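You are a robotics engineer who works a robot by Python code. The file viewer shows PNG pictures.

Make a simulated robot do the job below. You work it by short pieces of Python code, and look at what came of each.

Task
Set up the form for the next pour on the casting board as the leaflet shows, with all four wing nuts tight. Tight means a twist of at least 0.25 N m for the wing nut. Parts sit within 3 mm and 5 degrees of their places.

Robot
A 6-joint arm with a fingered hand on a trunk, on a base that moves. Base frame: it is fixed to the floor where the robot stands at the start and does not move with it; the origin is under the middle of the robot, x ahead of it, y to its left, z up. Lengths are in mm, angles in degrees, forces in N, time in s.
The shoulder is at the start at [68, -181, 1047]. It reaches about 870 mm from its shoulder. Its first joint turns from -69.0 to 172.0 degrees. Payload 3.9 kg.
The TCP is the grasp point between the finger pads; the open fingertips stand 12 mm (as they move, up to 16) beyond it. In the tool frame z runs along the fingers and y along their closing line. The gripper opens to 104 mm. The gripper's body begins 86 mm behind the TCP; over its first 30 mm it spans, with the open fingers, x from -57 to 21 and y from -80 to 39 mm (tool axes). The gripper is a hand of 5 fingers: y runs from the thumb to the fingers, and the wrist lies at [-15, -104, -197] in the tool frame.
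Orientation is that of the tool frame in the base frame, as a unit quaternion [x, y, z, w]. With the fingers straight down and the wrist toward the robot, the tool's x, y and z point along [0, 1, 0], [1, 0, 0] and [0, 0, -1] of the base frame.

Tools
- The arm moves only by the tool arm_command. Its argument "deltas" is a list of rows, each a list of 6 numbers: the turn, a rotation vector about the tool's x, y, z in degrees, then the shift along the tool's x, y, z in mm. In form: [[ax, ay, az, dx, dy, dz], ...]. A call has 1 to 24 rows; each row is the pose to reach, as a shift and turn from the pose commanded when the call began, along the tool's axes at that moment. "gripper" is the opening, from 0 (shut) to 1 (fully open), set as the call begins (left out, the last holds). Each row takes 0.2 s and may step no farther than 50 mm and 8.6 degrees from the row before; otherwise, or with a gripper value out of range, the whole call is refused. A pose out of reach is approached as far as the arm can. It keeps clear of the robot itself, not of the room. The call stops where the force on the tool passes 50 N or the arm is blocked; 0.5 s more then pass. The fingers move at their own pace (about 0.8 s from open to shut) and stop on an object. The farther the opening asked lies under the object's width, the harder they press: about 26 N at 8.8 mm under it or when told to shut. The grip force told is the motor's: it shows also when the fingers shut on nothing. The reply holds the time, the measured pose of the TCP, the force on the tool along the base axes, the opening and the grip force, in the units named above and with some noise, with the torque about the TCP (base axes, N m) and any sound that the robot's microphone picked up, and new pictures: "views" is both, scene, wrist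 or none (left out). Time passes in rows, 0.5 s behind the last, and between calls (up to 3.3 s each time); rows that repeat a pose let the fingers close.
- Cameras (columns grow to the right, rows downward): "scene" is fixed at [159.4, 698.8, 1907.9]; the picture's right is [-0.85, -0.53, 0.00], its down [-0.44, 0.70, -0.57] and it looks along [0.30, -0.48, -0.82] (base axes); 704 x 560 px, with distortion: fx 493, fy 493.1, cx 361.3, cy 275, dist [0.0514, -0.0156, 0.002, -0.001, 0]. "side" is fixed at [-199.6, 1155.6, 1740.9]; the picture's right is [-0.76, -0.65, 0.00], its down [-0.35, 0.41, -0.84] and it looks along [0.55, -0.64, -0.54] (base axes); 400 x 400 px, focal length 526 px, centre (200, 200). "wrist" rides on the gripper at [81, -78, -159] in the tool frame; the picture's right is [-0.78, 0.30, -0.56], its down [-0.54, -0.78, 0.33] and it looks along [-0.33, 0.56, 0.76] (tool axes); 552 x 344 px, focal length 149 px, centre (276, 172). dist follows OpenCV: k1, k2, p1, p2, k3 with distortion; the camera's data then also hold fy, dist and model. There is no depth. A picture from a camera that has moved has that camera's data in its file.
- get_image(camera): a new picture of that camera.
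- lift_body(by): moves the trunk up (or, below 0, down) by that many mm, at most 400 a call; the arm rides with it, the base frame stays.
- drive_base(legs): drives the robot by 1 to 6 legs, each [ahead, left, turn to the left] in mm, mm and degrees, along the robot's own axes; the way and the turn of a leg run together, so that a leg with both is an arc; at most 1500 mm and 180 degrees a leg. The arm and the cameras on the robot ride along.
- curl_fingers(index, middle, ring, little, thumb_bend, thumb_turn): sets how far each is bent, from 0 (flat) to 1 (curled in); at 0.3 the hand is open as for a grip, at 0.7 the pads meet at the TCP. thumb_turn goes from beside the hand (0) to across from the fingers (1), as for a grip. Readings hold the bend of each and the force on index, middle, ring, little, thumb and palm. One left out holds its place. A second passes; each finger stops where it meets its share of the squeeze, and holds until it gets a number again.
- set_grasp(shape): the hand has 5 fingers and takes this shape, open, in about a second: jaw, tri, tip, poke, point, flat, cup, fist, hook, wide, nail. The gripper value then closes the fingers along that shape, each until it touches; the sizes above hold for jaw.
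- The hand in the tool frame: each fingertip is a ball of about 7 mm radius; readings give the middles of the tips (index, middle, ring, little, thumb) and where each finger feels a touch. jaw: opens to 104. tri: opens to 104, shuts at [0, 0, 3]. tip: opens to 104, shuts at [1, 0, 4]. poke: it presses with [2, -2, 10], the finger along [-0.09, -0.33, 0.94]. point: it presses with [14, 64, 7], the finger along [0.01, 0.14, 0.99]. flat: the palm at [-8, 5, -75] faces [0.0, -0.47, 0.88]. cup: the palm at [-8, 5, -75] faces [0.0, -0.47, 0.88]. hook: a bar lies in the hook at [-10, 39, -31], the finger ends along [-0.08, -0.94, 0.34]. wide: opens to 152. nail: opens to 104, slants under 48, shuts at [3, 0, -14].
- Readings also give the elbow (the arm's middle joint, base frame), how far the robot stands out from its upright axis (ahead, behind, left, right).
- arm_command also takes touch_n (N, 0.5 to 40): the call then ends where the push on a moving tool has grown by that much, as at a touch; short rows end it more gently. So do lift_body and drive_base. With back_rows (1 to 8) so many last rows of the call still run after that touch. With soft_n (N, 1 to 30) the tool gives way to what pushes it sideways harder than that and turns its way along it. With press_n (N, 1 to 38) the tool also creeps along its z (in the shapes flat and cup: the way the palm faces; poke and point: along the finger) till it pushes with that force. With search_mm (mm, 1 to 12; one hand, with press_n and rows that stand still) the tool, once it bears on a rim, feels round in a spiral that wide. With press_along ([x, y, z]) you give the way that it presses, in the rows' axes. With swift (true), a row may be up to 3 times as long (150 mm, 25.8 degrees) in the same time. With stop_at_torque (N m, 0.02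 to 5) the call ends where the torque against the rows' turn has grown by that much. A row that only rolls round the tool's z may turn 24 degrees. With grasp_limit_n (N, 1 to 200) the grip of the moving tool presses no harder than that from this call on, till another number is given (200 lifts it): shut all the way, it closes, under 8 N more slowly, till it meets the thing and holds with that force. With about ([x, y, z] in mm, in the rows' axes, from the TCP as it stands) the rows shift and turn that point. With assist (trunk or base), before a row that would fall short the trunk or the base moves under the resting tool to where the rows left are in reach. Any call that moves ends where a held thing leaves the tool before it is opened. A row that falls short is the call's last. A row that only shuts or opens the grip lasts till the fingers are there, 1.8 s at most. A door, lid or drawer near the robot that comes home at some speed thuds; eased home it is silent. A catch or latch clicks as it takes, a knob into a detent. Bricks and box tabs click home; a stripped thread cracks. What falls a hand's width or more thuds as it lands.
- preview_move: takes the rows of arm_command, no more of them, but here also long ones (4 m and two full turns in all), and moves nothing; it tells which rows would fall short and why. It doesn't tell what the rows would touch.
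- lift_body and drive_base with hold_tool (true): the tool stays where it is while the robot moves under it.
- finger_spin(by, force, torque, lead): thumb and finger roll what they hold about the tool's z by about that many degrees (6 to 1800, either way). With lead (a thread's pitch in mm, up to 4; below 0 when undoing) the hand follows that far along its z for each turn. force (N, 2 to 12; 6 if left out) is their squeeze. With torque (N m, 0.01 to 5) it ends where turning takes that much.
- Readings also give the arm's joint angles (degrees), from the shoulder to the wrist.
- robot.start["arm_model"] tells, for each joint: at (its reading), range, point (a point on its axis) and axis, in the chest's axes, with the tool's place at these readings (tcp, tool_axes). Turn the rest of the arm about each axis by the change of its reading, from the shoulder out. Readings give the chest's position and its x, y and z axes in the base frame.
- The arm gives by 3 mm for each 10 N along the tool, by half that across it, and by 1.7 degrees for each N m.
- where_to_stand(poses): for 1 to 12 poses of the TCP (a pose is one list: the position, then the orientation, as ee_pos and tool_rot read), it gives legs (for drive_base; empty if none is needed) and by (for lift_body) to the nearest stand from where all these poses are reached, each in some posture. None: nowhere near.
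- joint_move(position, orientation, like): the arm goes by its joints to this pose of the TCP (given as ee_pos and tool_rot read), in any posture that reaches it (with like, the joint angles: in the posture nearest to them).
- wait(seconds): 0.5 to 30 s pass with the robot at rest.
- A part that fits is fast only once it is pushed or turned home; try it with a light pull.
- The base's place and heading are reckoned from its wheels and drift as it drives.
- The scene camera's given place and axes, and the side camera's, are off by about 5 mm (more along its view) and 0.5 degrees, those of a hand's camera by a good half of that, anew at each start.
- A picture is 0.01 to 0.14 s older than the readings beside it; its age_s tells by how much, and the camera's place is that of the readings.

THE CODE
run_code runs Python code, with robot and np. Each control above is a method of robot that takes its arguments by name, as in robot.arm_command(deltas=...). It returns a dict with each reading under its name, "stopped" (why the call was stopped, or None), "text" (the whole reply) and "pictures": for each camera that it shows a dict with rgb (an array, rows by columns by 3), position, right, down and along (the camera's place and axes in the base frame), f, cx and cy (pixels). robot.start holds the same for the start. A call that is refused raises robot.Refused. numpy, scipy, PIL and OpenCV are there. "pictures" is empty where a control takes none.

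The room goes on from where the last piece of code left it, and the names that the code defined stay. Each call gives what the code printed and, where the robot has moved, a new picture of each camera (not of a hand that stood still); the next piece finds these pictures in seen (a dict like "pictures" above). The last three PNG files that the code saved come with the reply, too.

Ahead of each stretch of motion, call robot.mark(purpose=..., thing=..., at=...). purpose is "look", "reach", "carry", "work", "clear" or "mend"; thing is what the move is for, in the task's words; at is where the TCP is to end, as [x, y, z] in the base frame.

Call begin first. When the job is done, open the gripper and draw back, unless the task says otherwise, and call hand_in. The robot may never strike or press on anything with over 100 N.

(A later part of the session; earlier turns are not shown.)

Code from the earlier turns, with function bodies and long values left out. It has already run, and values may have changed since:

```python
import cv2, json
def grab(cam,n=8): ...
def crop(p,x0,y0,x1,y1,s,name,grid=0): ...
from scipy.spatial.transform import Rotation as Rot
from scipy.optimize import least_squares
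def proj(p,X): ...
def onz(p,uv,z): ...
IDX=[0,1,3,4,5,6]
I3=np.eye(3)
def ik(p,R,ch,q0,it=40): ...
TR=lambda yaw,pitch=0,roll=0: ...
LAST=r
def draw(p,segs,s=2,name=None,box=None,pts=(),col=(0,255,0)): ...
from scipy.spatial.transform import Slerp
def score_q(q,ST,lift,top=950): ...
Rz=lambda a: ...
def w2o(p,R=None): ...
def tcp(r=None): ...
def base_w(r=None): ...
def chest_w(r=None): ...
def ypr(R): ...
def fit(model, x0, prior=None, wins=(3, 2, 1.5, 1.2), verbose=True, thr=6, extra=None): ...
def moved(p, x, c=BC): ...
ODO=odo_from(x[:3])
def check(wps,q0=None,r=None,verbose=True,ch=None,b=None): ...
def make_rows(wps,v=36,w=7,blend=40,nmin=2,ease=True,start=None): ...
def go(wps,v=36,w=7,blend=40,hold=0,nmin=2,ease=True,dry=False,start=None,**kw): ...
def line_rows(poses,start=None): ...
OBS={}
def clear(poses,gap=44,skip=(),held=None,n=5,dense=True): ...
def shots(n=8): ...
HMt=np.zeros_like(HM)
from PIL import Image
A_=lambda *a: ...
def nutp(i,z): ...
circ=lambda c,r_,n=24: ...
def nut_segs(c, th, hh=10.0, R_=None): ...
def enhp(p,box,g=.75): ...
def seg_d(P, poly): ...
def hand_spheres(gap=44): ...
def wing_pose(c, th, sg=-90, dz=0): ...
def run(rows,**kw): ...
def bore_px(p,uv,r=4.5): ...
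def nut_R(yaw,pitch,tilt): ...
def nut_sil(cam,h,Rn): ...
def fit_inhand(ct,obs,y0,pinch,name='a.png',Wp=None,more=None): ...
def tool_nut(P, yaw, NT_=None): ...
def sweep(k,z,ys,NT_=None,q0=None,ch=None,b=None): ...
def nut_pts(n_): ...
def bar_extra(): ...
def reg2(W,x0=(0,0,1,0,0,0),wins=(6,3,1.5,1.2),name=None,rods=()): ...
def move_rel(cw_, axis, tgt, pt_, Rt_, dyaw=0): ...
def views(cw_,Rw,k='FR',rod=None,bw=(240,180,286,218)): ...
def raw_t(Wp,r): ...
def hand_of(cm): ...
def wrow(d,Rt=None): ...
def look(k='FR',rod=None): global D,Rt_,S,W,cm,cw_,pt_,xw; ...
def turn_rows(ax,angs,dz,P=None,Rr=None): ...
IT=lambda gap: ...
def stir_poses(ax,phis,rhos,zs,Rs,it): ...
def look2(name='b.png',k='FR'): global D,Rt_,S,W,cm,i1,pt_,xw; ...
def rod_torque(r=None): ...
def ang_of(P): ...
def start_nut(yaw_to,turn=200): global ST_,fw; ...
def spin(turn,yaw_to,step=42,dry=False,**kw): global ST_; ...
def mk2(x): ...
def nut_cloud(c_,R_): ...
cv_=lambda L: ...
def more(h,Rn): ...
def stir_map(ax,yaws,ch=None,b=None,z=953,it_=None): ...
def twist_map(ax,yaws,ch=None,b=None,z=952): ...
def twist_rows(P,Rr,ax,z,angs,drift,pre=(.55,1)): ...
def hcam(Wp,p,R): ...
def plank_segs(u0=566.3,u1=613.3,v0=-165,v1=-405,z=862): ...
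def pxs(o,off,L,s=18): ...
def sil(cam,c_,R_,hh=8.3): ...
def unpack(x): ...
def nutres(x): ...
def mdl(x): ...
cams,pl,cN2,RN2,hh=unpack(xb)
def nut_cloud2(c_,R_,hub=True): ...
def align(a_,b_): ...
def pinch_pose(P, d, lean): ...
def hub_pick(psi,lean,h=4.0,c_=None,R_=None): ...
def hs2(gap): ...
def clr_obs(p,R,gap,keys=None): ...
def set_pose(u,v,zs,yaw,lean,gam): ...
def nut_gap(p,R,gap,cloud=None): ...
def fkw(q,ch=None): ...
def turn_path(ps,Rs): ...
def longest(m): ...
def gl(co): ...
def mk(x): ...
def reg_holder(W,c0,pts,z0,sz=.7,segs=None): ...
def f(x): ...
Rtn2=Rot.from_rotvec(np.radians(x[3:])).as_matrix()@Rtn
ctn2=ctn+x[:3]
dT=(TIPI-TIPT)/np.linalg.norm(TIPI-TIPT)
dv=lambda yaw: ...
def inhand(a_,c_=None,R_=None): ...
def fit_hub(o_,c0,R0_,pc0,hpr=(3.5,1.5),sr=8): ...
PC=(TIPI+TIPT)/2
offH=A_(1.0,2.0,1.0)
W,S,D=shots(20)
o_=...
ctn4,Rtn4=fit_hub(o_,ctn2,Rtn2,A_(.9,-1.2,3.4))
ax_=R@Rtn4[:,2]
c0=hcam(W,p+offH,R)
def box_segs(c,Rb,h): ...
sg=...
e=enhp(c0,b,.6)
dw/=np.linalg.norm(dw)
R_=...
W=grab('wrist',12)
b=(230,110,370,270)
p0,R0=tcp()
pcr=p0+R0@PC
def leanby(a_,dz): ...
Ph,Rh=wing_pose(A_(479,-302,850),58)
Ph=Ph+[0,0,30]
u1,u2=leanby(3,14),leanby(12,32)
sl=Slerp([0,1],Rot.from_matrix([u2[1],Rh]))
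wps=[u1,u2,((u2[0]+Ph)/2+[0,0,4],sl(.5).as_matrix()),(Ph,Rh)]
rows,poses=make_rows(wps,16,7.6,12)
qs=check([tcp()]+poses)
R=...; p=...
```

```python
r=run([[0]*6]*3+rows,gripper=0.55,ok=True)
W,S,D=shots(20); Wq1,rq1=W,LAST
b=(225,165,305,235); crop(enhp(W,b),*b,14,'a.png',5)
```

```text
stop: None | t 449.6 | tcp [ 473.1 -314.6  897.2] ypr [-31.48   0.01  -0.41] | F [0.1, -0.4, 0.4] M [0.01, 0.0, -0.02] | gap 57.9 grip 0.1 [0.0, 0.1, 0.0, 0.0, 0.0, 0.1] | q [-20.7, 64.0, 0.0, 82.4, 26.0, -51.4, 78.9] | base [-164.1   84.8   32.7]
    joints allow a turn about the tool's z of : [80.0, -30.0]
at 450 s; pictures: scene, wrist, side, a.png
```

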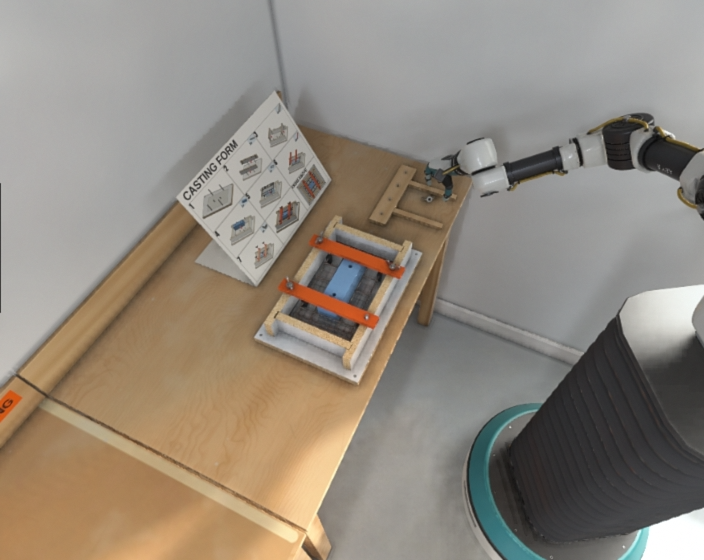

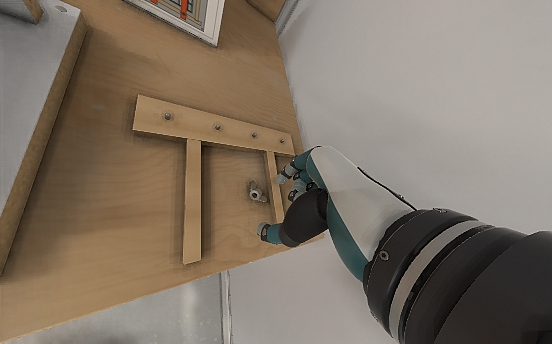

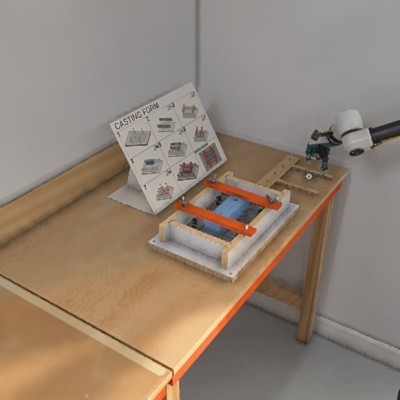

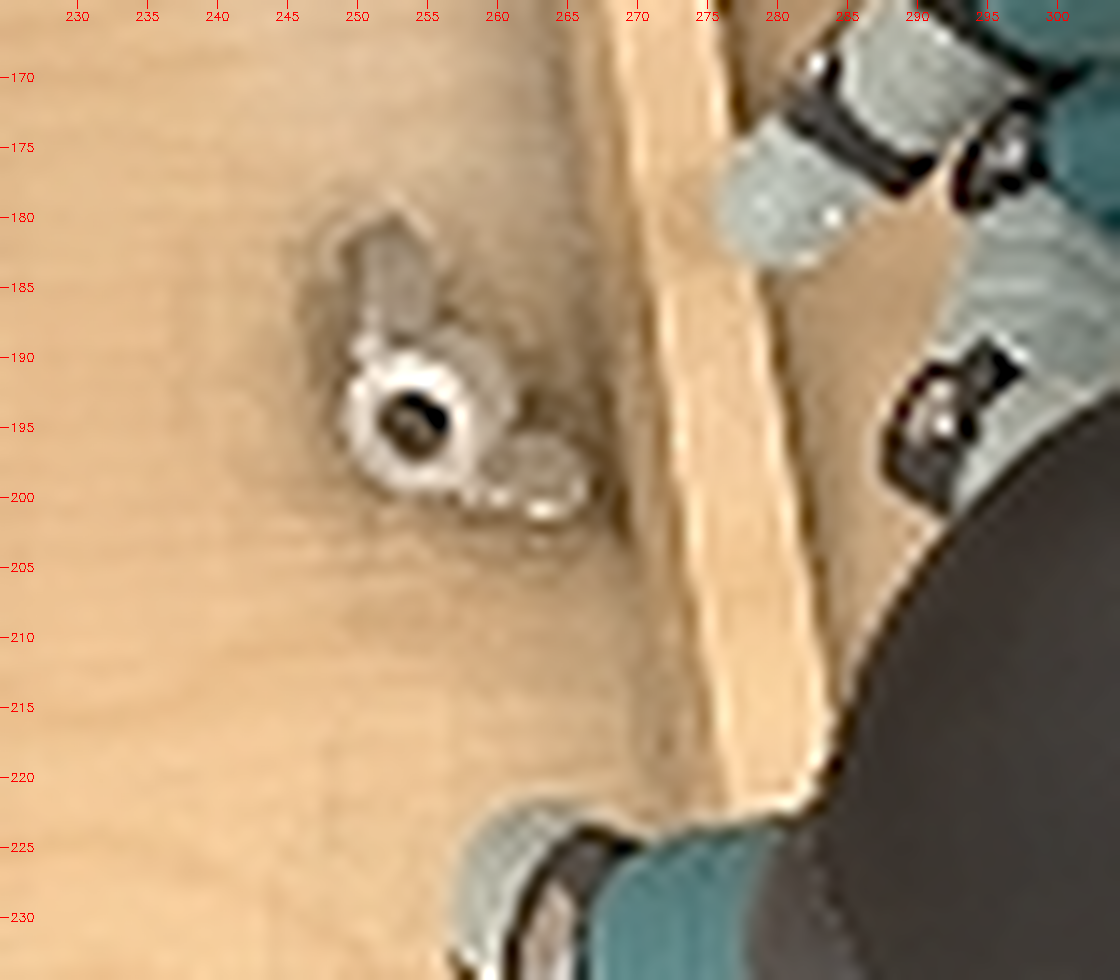

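```python
xw,cm=reg2(W,A_(1.5,2,.5,0,0,.1),wins=(4,2,1.5,1.2)); pt_,Rt_=hand_of(cm); print('by board',pt_,ypr(Rt_))
ow=dict(bore=pxs((225,165),(0,0),[(378,420),(410,390),(448,420),(415,461)],14),
  bot=pxs((225,165),(0,0),[(342,415),(365,360),(410,345),(465,385),(483,440),(460,485),(410,497),(362,470)],14),
  hub=pxs((225,165),(0,0),[(455,328),(500,355),(518,405)],14),
  A=pxs((225,165),(0,0),[(345,265),(360,232),(395,212),(425,240),(442,290),(355,330)],14),
  B=pxs((225,165),(0,0),[(520,430),(570,440),(590,485),(575,515),(540,523),(490,508)],14))
def lie_R(az,tilt,roll):
    a_=A_(np.cos(np.radians(az))*np.sin(np.radians(tilt)),np.sin(np.radians(az))*np.sin(np.radians(tilt)),np.cos(np.radians(tilt))); x_=A_(-np.sin(np.radians(az)),np.cos(np.radians(az)),0)
    return Rot.from_rotvec(np.radians(roll)*a_).as_matrix()@np.c_[x_,np.cross(a_,x_),a_]
def fit_lie(views_,x0,floor=.7):
    def f(x):
        R_=lie_R(*x[3:]); r=[[(nut_cloud2(x[:3],R_)[:,2].min()-850)/floor]]
        for cam,o in views_:
            m=sil(cam,x[:3],R_,9); r+=[seg_d(v,m[k])/.45 for k,v in o.items()]
        return np.concatenate(r)
    so=least_squares(f,x0); sd=np.sqrt(np.diag(np.linalg.pinv(so.jac.T@so.jac))); print(so.x.round(1),'sd',sd.round(1),'rms',np.sqrt((so.fun**2).mean()).round(2)); return so.x
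c0=onz(cm,(254,194.9),861); print(c0)
for t0_ in (90,117): xl=fit_lie([(cm,ow)],np.r_[c0,-35,t0_,0])
cL,RL=xl[:3],lie_R(*xl[3:]); X=nut_cloud2(cL,RL); nw=(len(X)-128)//2; print('low A,B,hub',X[:nw,2].min(),X[nw:2*nw,2].min(),X[2*nw:,2].min())
b=(238,174,274,210); ims=[cv2.resize(draw(enhp(cm,b),nut_segs(cL,0,9,RL),17,None,box=b),(600,600))]
for cam in (S,D):
    u=proj(cam,cL)[0].round().astype(int); b=(u[0]-12,u[1]-12,u[0]+12,u[1]+12); ims.append(draw(enhp(cam,b),nut_segs(cL,0,9,RL),25,None,box=b))
ims2=[cv2.resize(crop(enhp(cm,(238,174,274,210)),238,174,274,210,17,None,5),(600,600))]
for cam in (S,D):
    u=proj(cam,cL)[0].round().astype(int); b=(u[0]-12,u[1]-12,u[0]+12,u[1]+12); ims2.append(crop(enhp(cam,b),*b,25,None,5))
Image.fromarray(np.vstack([np.hstack(ims2),np.hstack(ims)])).save('a.png')
```

```text
reg [ 3.01  2.28  0.11  0.01 -0.01  0.05]
by board [ 476.65 -311.55  898.07] [-31.46  -0.07  -0.48]
[ 490.18 -302.92  861.  ]
[ 490.3 -302.5  861.4  -58.9  116.2   -2. ] sd [0.3 0.4 0.7 1.5 1.5 2. ] rms 0.55
[ 490.3 -302.5  861.5  -59.2  116.4   -2.4] sd [0.3 0.5 0.9 1.5 1.6 2. ] rms 0.55
low A,B,hub 850.1991168040399 851.366132849834 850.3127883162467
at 450 s; pictures: a.png
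```

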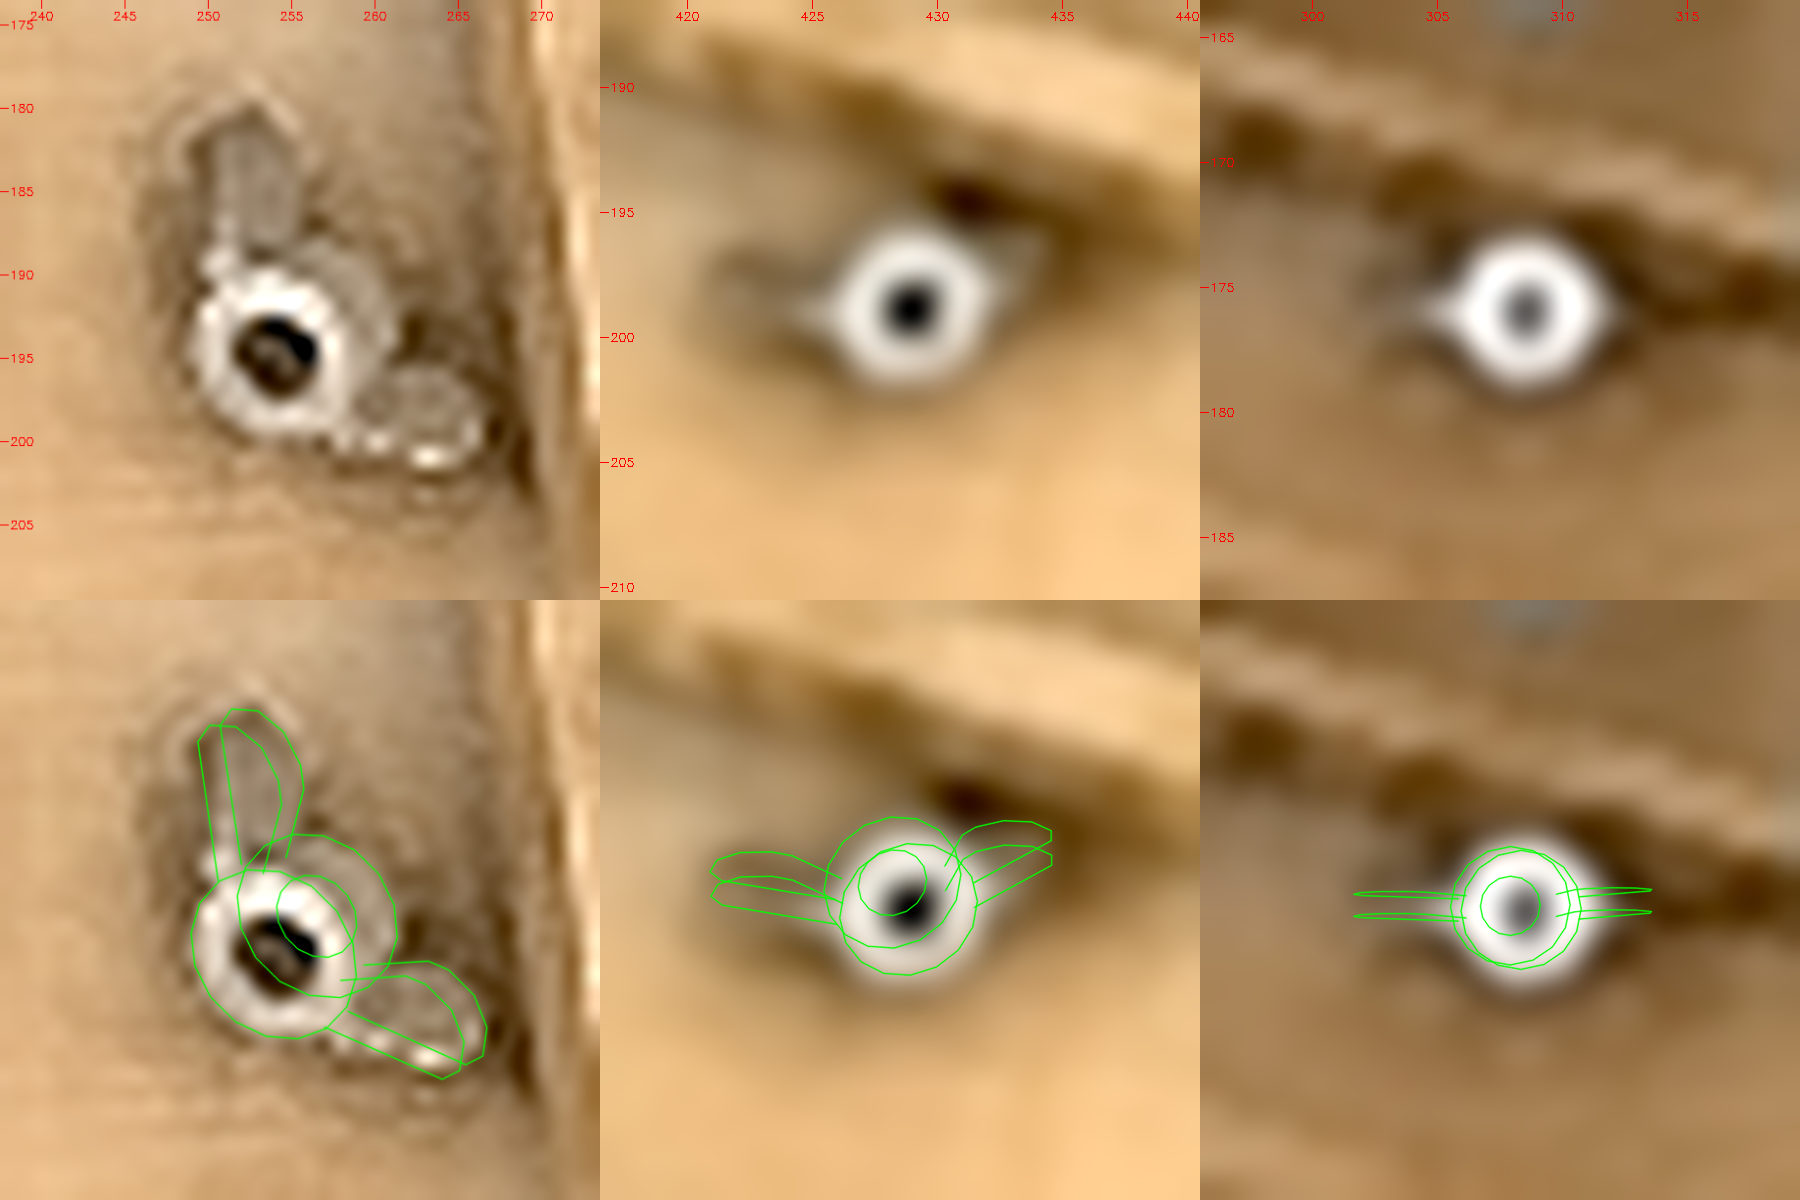

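```python
AZ=-59.2; sh=-dv(AZ); Q1=cL*[1,1,0]-sh*4.6+[0,0,850]; IT=A_(.3,15.8,3.8); RF=TR(AZ)
def fpose(s_,z): return (Q1+sh*s_+[0,0,z]-RF@IT,RF)
OBS.pop('n1',None); ch=chest_w(); bs=base_w(); offH=pt_-tcp()[0]; print(Q1,offH)
for s_,z in ((-3.2,32),(-3.2,24),(10,22.5),(22,17),(32,16),(34,36)):
    p,R=fpose(s_,z); q,e=ik(p-offH,R,ch,LAST['joint angles']); print(s_,z,q[IDX].round(0),round(e,1),score_q(q[None],bs[None],280)[0].round(0),[(k,v[0]) for k,v in clr_obs(p,R,21)[:3]])
p,R=fpose(-3.2,31); C,rad=hs2(21); dd=np.linalg.norm((p+C@R.T)[:,None]-nut_cloud2(cL,RL)[None],axis=2)-rad[:,None]; m=dd.min(1); print([(round(m[i],1),C[i].round().tolist()) for i in np.argsort(m)[:3]])
```

```text
[ 492.61 -306.44  850.  ] [3.54 3.01 0.87]
-3.2 32 [  4.  47.  70.  10. -75.  86.] 0.0 [40. 88. 42. 67.] [('table', 25.0), ('strip2', 28.5), ('strip1', 43.2)]
-3.2 24 [  4.  46.  69.   9. -73.  85.] 0.0 [42. 86. 38. 65.] [('table', 17.0), ('strip2', 24.7), ('strip1', 38.8)]
10 22.5 [  3.  45.  71.   9. -75.  87.] 0.0 [40. 85. 37. 67.] [('table', 15.5), ('strip1', 28.5), ('strip2', 32.2)]
22 17 [  2.  44.  73.   7. -76.  88.] 0.0 [39. 83. 34. 68.] [('table', 10.0), ('strip1', 17.0), ('strip2', 32.9)]
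32 16 [  1.  44.  75.   7. -77.  89.] 0.0 [38. 81. 34. 69.] [('table', 9.0), ('strip1', 9.8), ('strip2', 38.1)]
34 36 [ -0.  46.  79.   9. -80.  90.] 0.0 [35. 86. 44. 72.] [('strip1', 21.7), ('table', 29.0), ('strip2', 54.2)]
[(np.float64(6.7), [0.0, 18.0, 4.0]), (np.float64(16.5), [2.0, 23.0, -5.0]), (np.float64(25.4), [0.0, -18.0, 3.0])]
at 450 s; pictures: none, as the robot has not moved
```

```python
offH=A_(3.8,1.5,1.2); Pf,_=fpose(-3.2,31.5)
robot.mark(purpose='mend',thing='the wing nut lying on its side',at=w2o(Pf-offH).tolist())
go([(Pf-offH+[0,0,5],RF),(Pf-offH,RF)],v=14,w=7.5,blend=10,gripper=0.2)
W,S,D=shots(20); Wq2,rq2=W,LAST
xw,cm=reg2(W,xw,wins=(4,2,1.5,1.2),name='b.png'); pt_,Rt_=hand_of(cm); print('by board',pt_,ypr(Rt_),LAST['fingertips'])
b=(254,170,298,214); e=enhp(cm,b); Iw=pt_+Rt_@IT
def ball(cam,P,r_):
    v=(P-cam['position'])/np.linalg.norm(P-cam['position']); a_=np.cross(v,[0,0,1.]); a_/=np.linalg.norm(a_); b_=np.cross(v,a_); X=[P+r_*(np.cos(t)*a_+np.sin(t)*b_) for t in np.linspace(0,2*np.pi,21)]; return list(zip(X[:-1],X[1:]))
Image.fromarray(np.hstack([crop(e,*b,20,None,5),draw(e,nut_segs(cL,0,9,RL)+ball(cm,Iw,7),20,None,box=b)])).save('a.png')
print('index: s',(Iw-Q1)@sh,'side',(Iw-Q1)@np.cross([0,0,1],sh),'z',Iw[2]-850)
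```

```text
check: joint margin 40, self 176 mm, room 83 mm, |q6| 51 end q [  4.  47.  70.  10. -75.  86.]
stop: None | t 451.2 | tcp [ 482.1 -296.4  883.8] ypr [-59.64  -0.11   0.04] | F [-0.2, -0.7, -0.4] M [0.02, 0.01, 0.0] | gap 21.3 grip 0.0 [0.1, 0.1, 0.0, 0.0, 0.1, 0.0] | q [2.9, 47.3, 0.0, 71.6, 10.3, -75.6, 86.8] | base [-164.1   84.8   32.7]
    joints allow a turn about the tool's z of : [50.0, -70.0]
reg [-0.    1.72  0.02  0.    0.   -0.04]
by board [ 482.13 -295.63  885.49] [-59.57  -0.08  -0.18] [[1.1, 16.6, 3.9], [-9.6, -4.3, -47.5], [-24.9, -7.1, -55.6], [-36.1, -8.2, -62.1], [0.3, -18.6, 3.8]]
index: s -1.1615881425800625 side 3.270410683184906 z 31.73563242816647
at 451 s; pictures: scene, wrist, side, b.png, a.png
```

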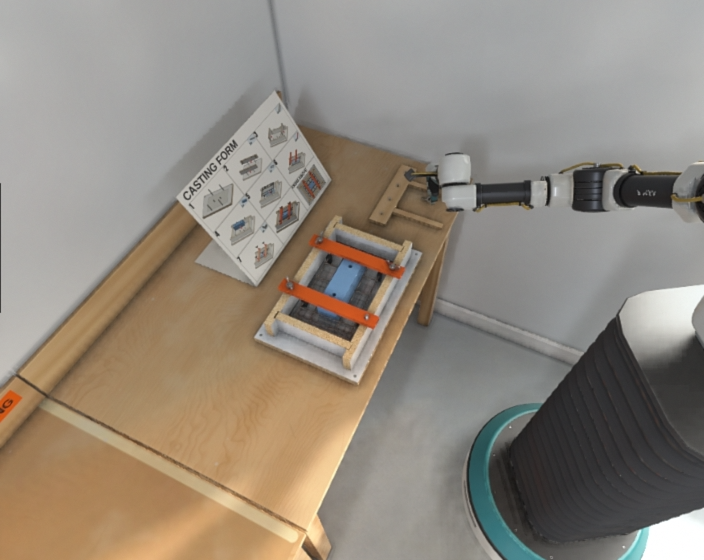

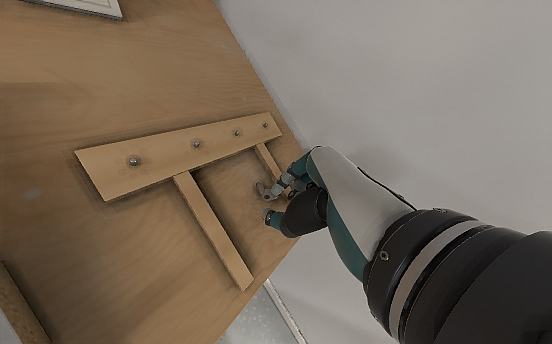

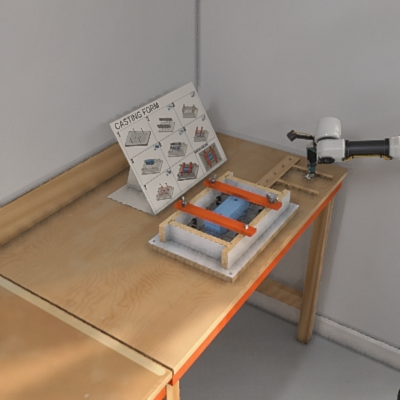

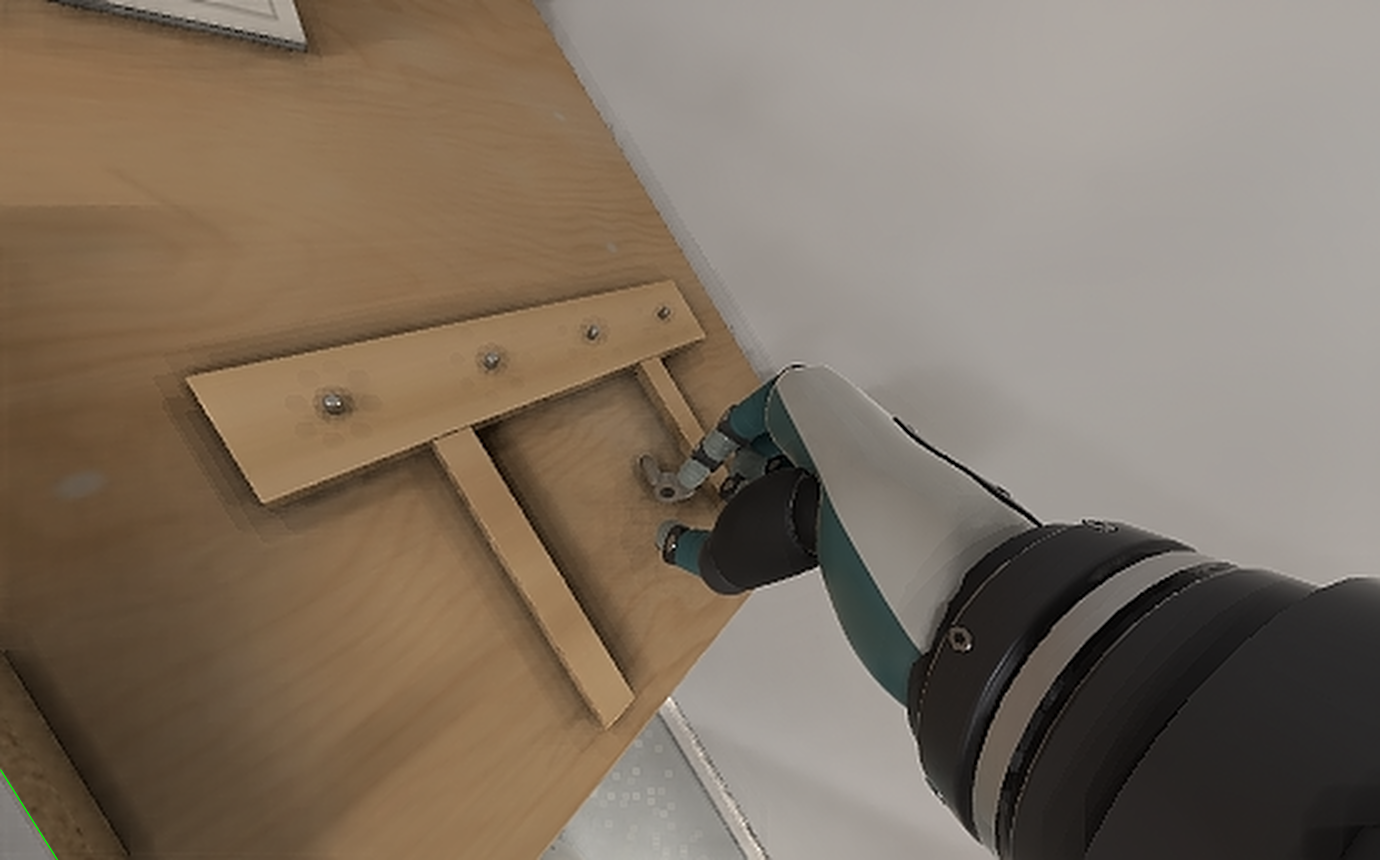

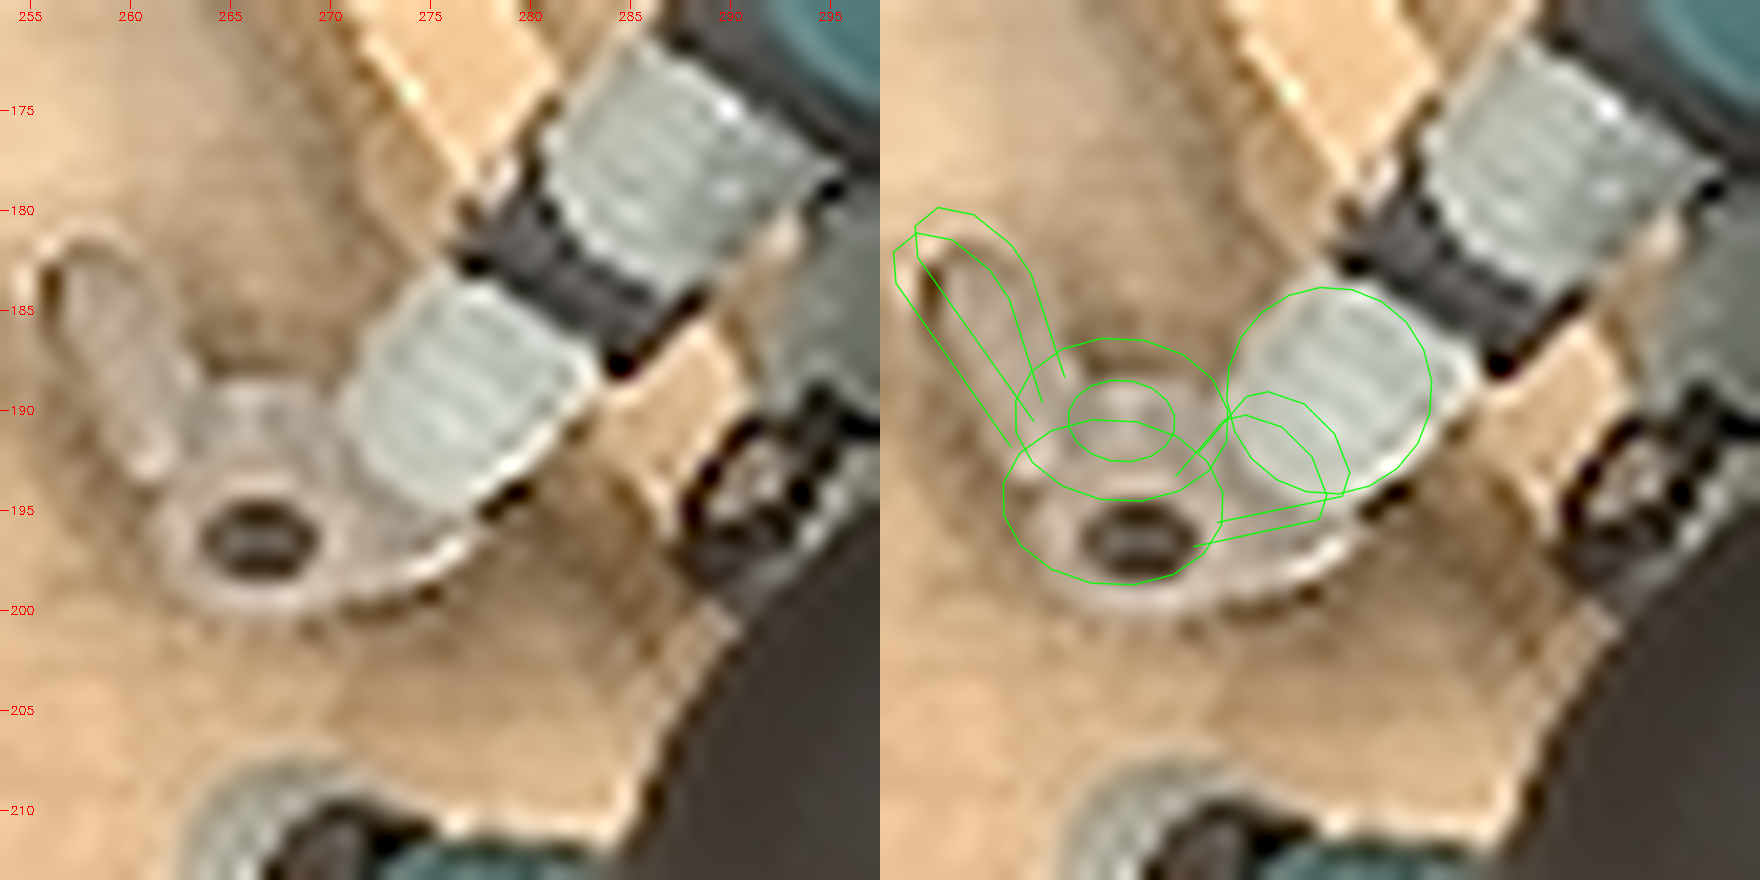

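```python
PL3=plank_segs(566.3+pl[0],613.3+pl[1],-165+pl[2],-405.9)
def reg_pl(Wp,r_,off,name=None):
    p,R=tcp(r_); c0=hcam(Wp,p+off,R); P0=p+off
    sg=[(PL3[0][0],PL3[0][0]+(PL3[0][1]-PL3[0][0])*.2),PL3[1],PL3[2],PL3[3]]
    md=lambda x:[dict(cam=moved(c0,x,P0),segs=sg,kind='edge',thr=4,sig=.8,mask=HMt)]
    x=fit(md,np.zeros(6),wins=(3,2,1.5),extra=lambda x:np.r_[x[:2]/4,x[2]/1.2,x[3:5]/.15,x[5]/.4]); c_=moved(c0,x,P0); print(hand_of(c_)[0],ypr(hand_of(c_)[1])); return c_
cq1=reg_pl(Wq1,rq1,A_(3.5,1.5,1.2)); cq2=reg_pl(Wq2,rq2,A_(3.5,1.5,1.2))
ow2=dict(bore=pxs((254,170),(0,0),[(198,540),(260,498),(322,542),(262,583)],20),
  bot=pxs((254,170),(0,0),[(158,530),(190,585),(260,612),(320,605),(260,465)],20),
  hub=pxs((254,170),(0,0),[(215,383),(270,375),(330,392)],20),
  A=pxs((254,170),(0,0),[(42,290),(60,250),(100,238),(150,275),(180,340),(75,370),(120,450)],20),
  B=pxs((254,170),(0,0),[(380,600),(440,582),(490,520)],20))
xl=fit_lie([(cq1,ow),(cq2,ow2)],xl); cL,RL=xl[:3],lie_R(*xl[3:]); pt_,Rt_=hand_of(cq2)
AZ=xl[3]; sh=-dv(AZ); Q1=cL*[1,1,0]-sh*4.6+[0,0,850]; sd_=np.cross([0,0,1],sh); Iw=pt_+Rt_@IT; print('index: s',(Iw-Q1)@sh,'side',(Iw-Q1)@sd_,'z',Iw[2]-850)
b=(254,170,298,214); e=enhp(cq2,b)
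Image.fromarray(np.hstack([draw(e,nut_segs(cL,0,9,RL)+ball(cq2,Iw,7),20,None,box=b),cv2.resize(draw(enhp(cq2,(60,60,360,300)),PL3+sum([circ(nutp(i,869.3),2.5,10) for i in (1,2,3,4)],[])+box_segs(*OBS['strip1']),4,None,box=(60,60,360,300)),(1100,880))])).save('a.png')
```

```text
x [-0.13 -0.52  1.55 -0.12  0.    0.32] sd [0.6  0.81 0.76 0.29 0.15 0.24]
   edges [(0, 25, 0.06), (1, 78, -0.01), (2, 17, 0.02), (3, 8, -0.17)]
[ 476.49 -313.57  899.95] [-31.16  -0.1   -0.47]
x [ 0.32 -1.97  1.75 -0.64 -0.02  0.37] sd [0.27 0.4  0.56 0.24 0.15 0.13]
   edges [(0, 33, -0.01), (1, 99, -0.02), (2, 29, 0.01), (3, 12, -0.04)]
[ 485.91 -296.88  886.75] [-59.28  -0.42  -0.52]
[ 490.5 -305.1  861.7  -59.6  116.5   -2.9] sd [0.2 0.4 0.6 1.2 1.2 1.6] rms 0.85
index: s -1.8512629188766043 side -0.5939459643755405 z 33.08987872645014
at 451 s; pictures: a.png
```

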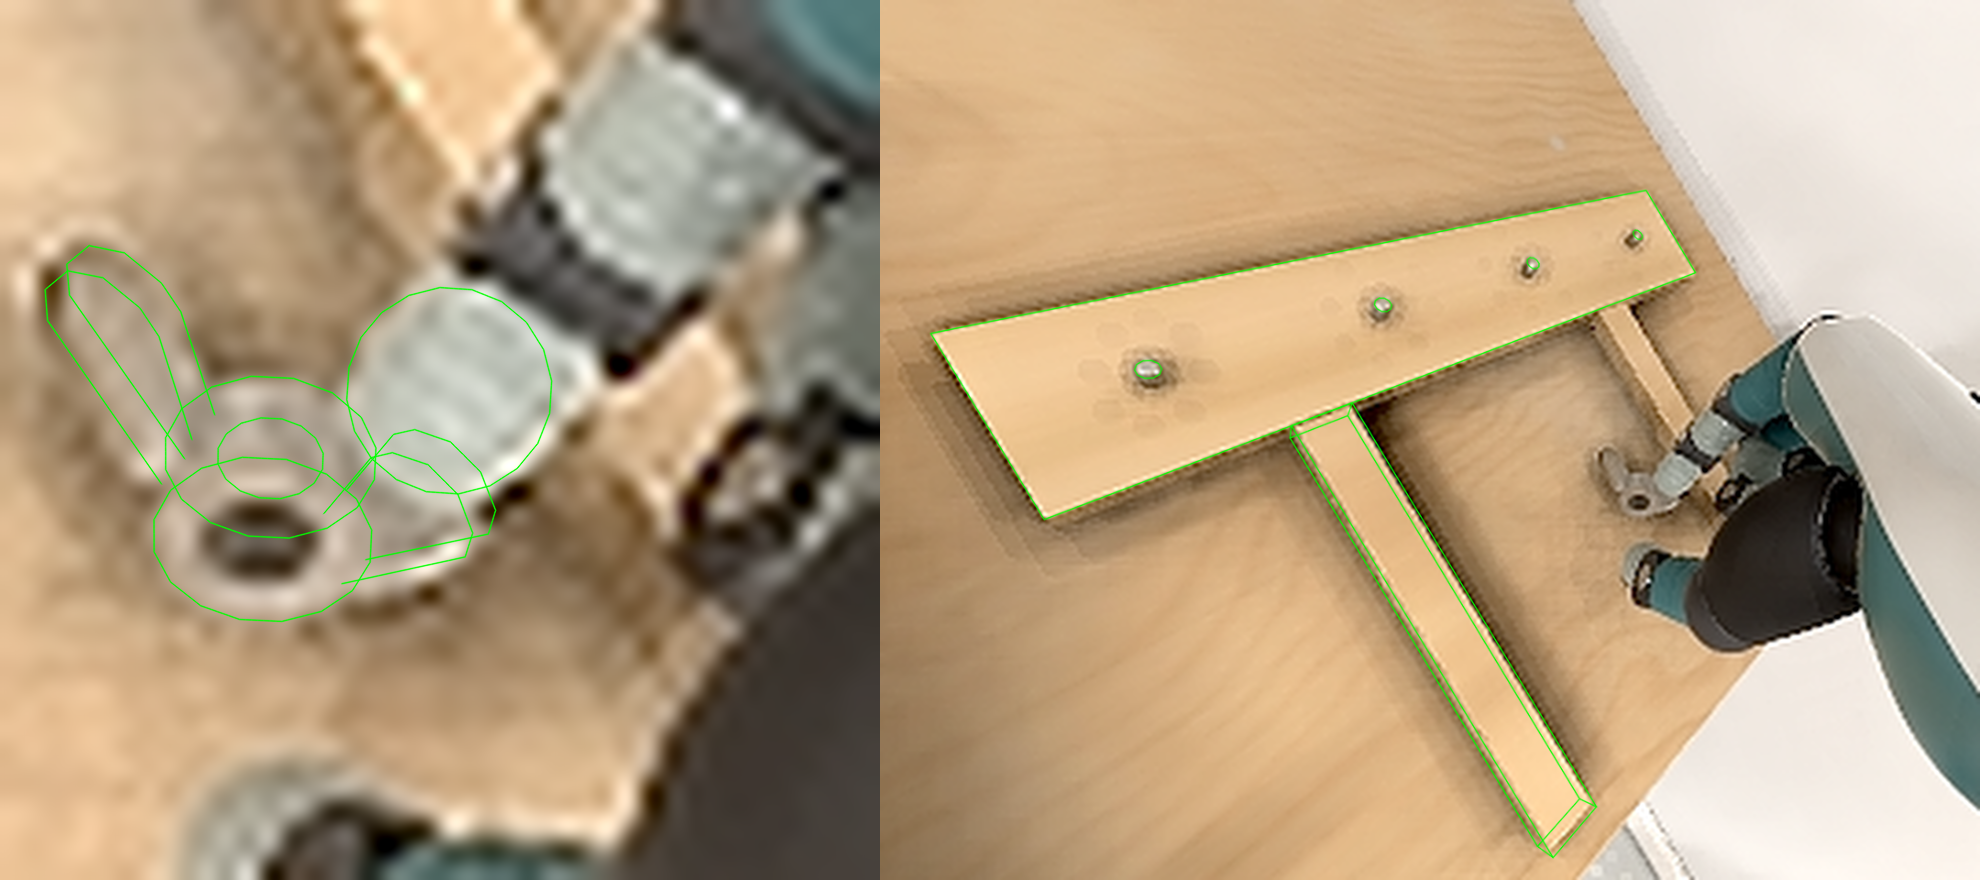

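```python
d_=sh*-1.2+sd_*.5
rows=[wrow(d_*min(1,z/3)+[0,0,-z]) for z in (2.5,5,6.5,7.7,8.7,9.7,10.7,11.7,12.7)]
r=run(rows,touch_n=2,ok=True,extra=('fingertips','touch'))
def lookF(tilt=None):
    global W,S,D,cm,pt_,Rt_,Iw
    W,S,D=shots(16); cm=reg_pl(W,LAST,A_(3.8,-.5,2.5)); pt_,Rt_=hand_of(cm); Iw=pt_+Rt_@IT; print('index: s',((Iw-Q1)@sh).round(1),'side',((Iw-Q1)@sd_).round(1),'z',(Iw[2]-850).round(1))
    b=(250,166,298,214); e=enhp(cm,b); c_,R_=flip_pose(116.5 if tilt is None else tilt)
    ims=[crop(e,*b,14,None,5),draw(e,nut_segs(c_,0,9,R_)+ball(cm,Iw,7),14,None,box=b)]
    u=proj(D,cL)[0].round().astype(int); b=(u[0]-14,u[1]-14,u[0]+14,u[1]+14); ims.append(draw(enhp(D,b),nut_segs(c_,0,9,R_),24,None,box=b))
    Image.fromarray(np.hstack(ims)).save('a.png')
def flip_pose(tilt):
    R_=lie_R(AZ,tilt,0); ph=np.radians(90-tilt); n=sh*np.sin(ph)+A_(0,0,np.cos(ph)); t=sh*np.cos(ph)-A_(0,0,np.sin(ph))
    return (Q1+8*n+9*t if ph<0 else Q1+9*sh+8*n),R_
lookF()
```

```text
stop: stopped in row 6: the force on the tool changed by as much as was asked; the commanded pose now lies on the row's line, as far along as the tool got | t 452.9 | tcp [ 480.5 -297.2  877.2] ypr [-59.64  -0.11   0.04] | F [0.0, -0.7, 0.1] M [0.0, 0.02, 0.0] | gap 22.1 grip 0.1 [0.3, 0.0, 0.1, 0.0, 0.0, 0.1] | q [3.4, 46.5, 0.0, 70.1, 9.5, -74.4, 86.5] | base [-164.1   84.8   32.7]
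    fingertips : [[-0.3, 17.5, 4.6], [-9.6, -4.3, -47.5], [-24.9, -7.1, -55.6], [-36.1, -8.2, -62.1], [0.3, -18.6, 3.8]]
    joints allow a turn about the tool's z of : [50.0, -70.0]
    stopped in row 6 : the force on the tool changed by as much as was asked; the commanded pose now lies on the row's line, as far along as the tool got
x [ 1.35 -0.58 -0.31 -0.58  0.02  0.39] sd [0.26 0.36 0.49 0.22 0.15 0.13]
   edges [(0, 35, 0.04), (1, 103, -0.02), (2, 30, -0.01), (3, 12, -0.01)]
[ 485.63 -298.3   879.39] [-59.26  -0.42  -0.46]
index: s -2.9 side 0.4 z 25.7
at 453 s; pictures: scene, wrist, side
```

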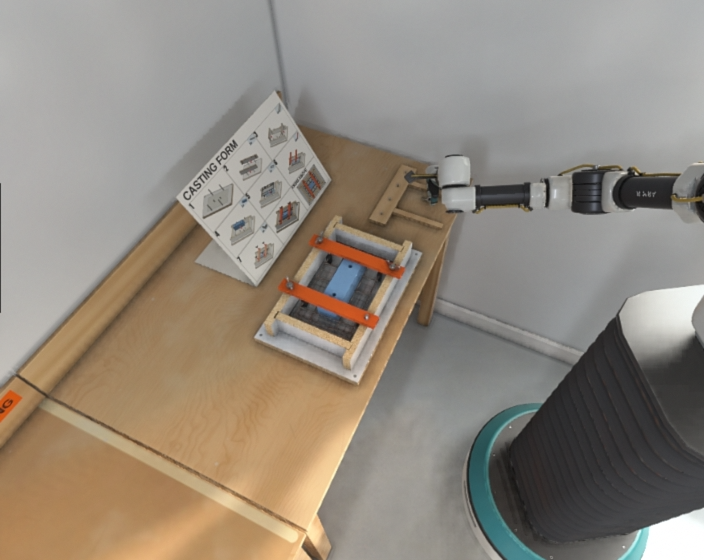

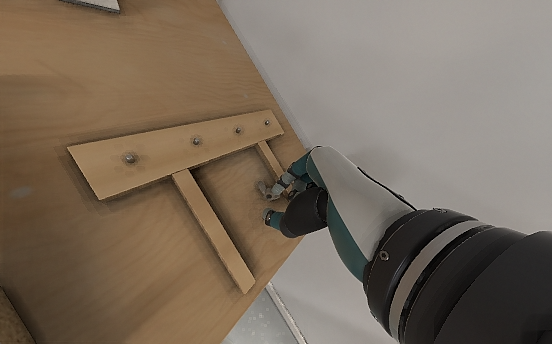

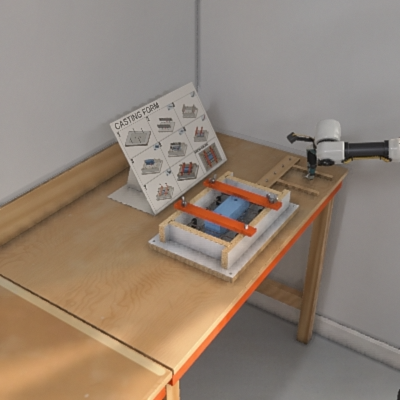

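```python
im=Image.open('a.png'); print(im.size); im.save('f1.png')
```

```text
(2016, 672)
at 453 s; pictures: none, as the robot has not moved
```

```python
im.resize((1920,640),Image.LANCZOS).save('a.png')
def lookF(tilt=None):
    global W,S,D,cm,pt_,Rt_,Iw
    W,S,D=shots(16); cm=reg_pl(W,LAST,A_(4.5,-.8,2.3)); pt_,Rt_=hand_of(cm); Iw=pt_+Rt_@IT; print('index: s',((Iw-Q1)@sh).round(1),'side',((Iw-Q1)@sd_).round(1),'z',(Iw[2]-850).round(1))
    showF(tilt)
def showF(tilt=None):
    b=(250,166,298,214); e=enhp(cm,b); c_,R_=flip_pose(116.5 if tilt is None else tilt)
    ims=[crop(e,*b,14,None,5),draw(e,nut_segs(c_,0,9,R_)+ball(cm,Iw,7),14,None,box=b)]
    u=proj(D,cL)[0].round().astype(int); b=(u[0]-11,u[1]-14,u[0]+11,u[1]+14); ims.append(draw(enhp(D,b),nut_segs(c_,0,9,R_),24,None,box=b))
    Image.fromarray(np.hstack(ims)).save('a.png')
```

```text
at 453 s; pictures: a.png
```

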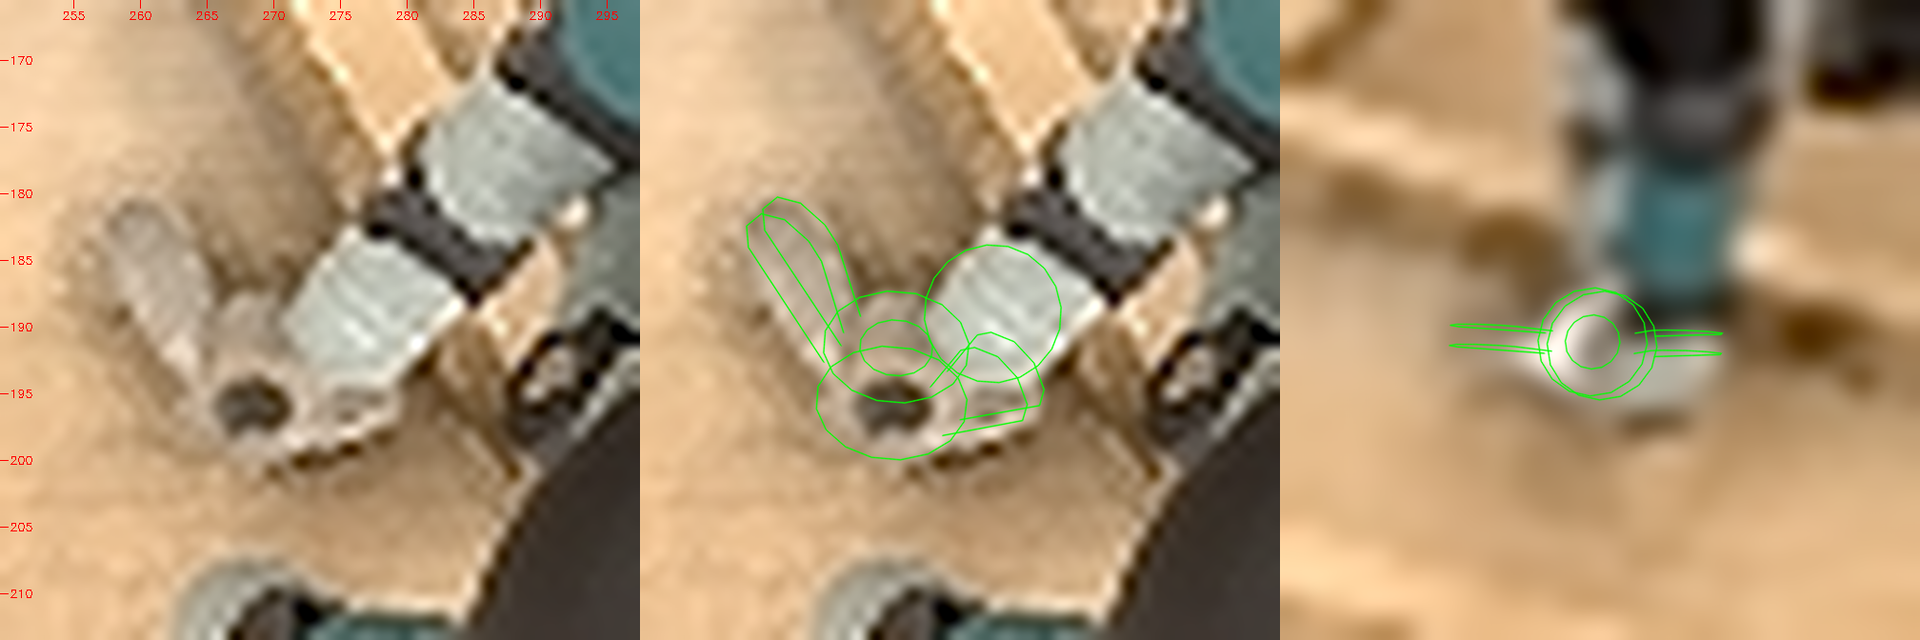

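```python
S0=-2.9; P_t=pt_.copy()
prof=[(-2.8,-.7),(-2.2,-1.3),(-1,-1.6),(.5,-1.9),(2,-2.1),(4,-2.3),(6,-2.1),(8,-1.8),(9.5,-1.6),(10.2,-1.6)]
rows=[wrow(sh*(s_-S0)+[0,0,z]) for s_,z in prof]
r=run(rows+[rows[-1]]*3,touch_n=8,ok=True,extra=('fingertips','touch','mean force'))
F=ODO['R']@np.array(r.get('mean force',r['wrist_force'])); print('F along',F@sh,'side',F@sd_,'up',F[2])
lookF(70)
```

```text
stop: None | t 455.9 | tcp [ 476.3 -287.2  876.9] ypr [-59.43  -0.07  -0.22] | F [0.1, -0.1, 3.1] M [-0.06, -0.06, 0.03] | gap 20.9 grip 0.0 [3.6, 0.0, 0.0, 0.0, 0.0, 0.1] | q [2.2, 46.0, 0.0, 72.8, 8.7, -76.1, 87.9] | base [-164.1   84.8   32.7]
    mean force : [0.56, -0.95, 3.96]
    fingertips : [[-0.3, 17.5, 4.6], [-9.6, -4.3, -47.5], [-24.9, -7.1, -55.6], [-36.1, -8.2, -62.1], [0.3, -18.6, 3.8]]
    touch : [[2.6, 18.3, 12.2], None, None, None, None]
    joints allow a turn about the tool's z of : [50.0, -70.0]
F along -1.0949503881724005 side 0.13108641211471467 up 3.9599999999999986
x [-0.8   0.24  0.95 -0.5  -0.02  0.26] sd [0.29 0.37 0.58 0.23 0.15 0.14]
   edges [(0, 32, 0.01), (1, 95, -0.02), (2, 28, 0.0), (3, 12, -0.07)]
[ 479.97 -287.79  880.15] [-59.16  -0.32  -0.66]
index: s 9.0 side -0.1 z 26.5
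at 456 s; pictures: scene, wrist, side, a.png
```

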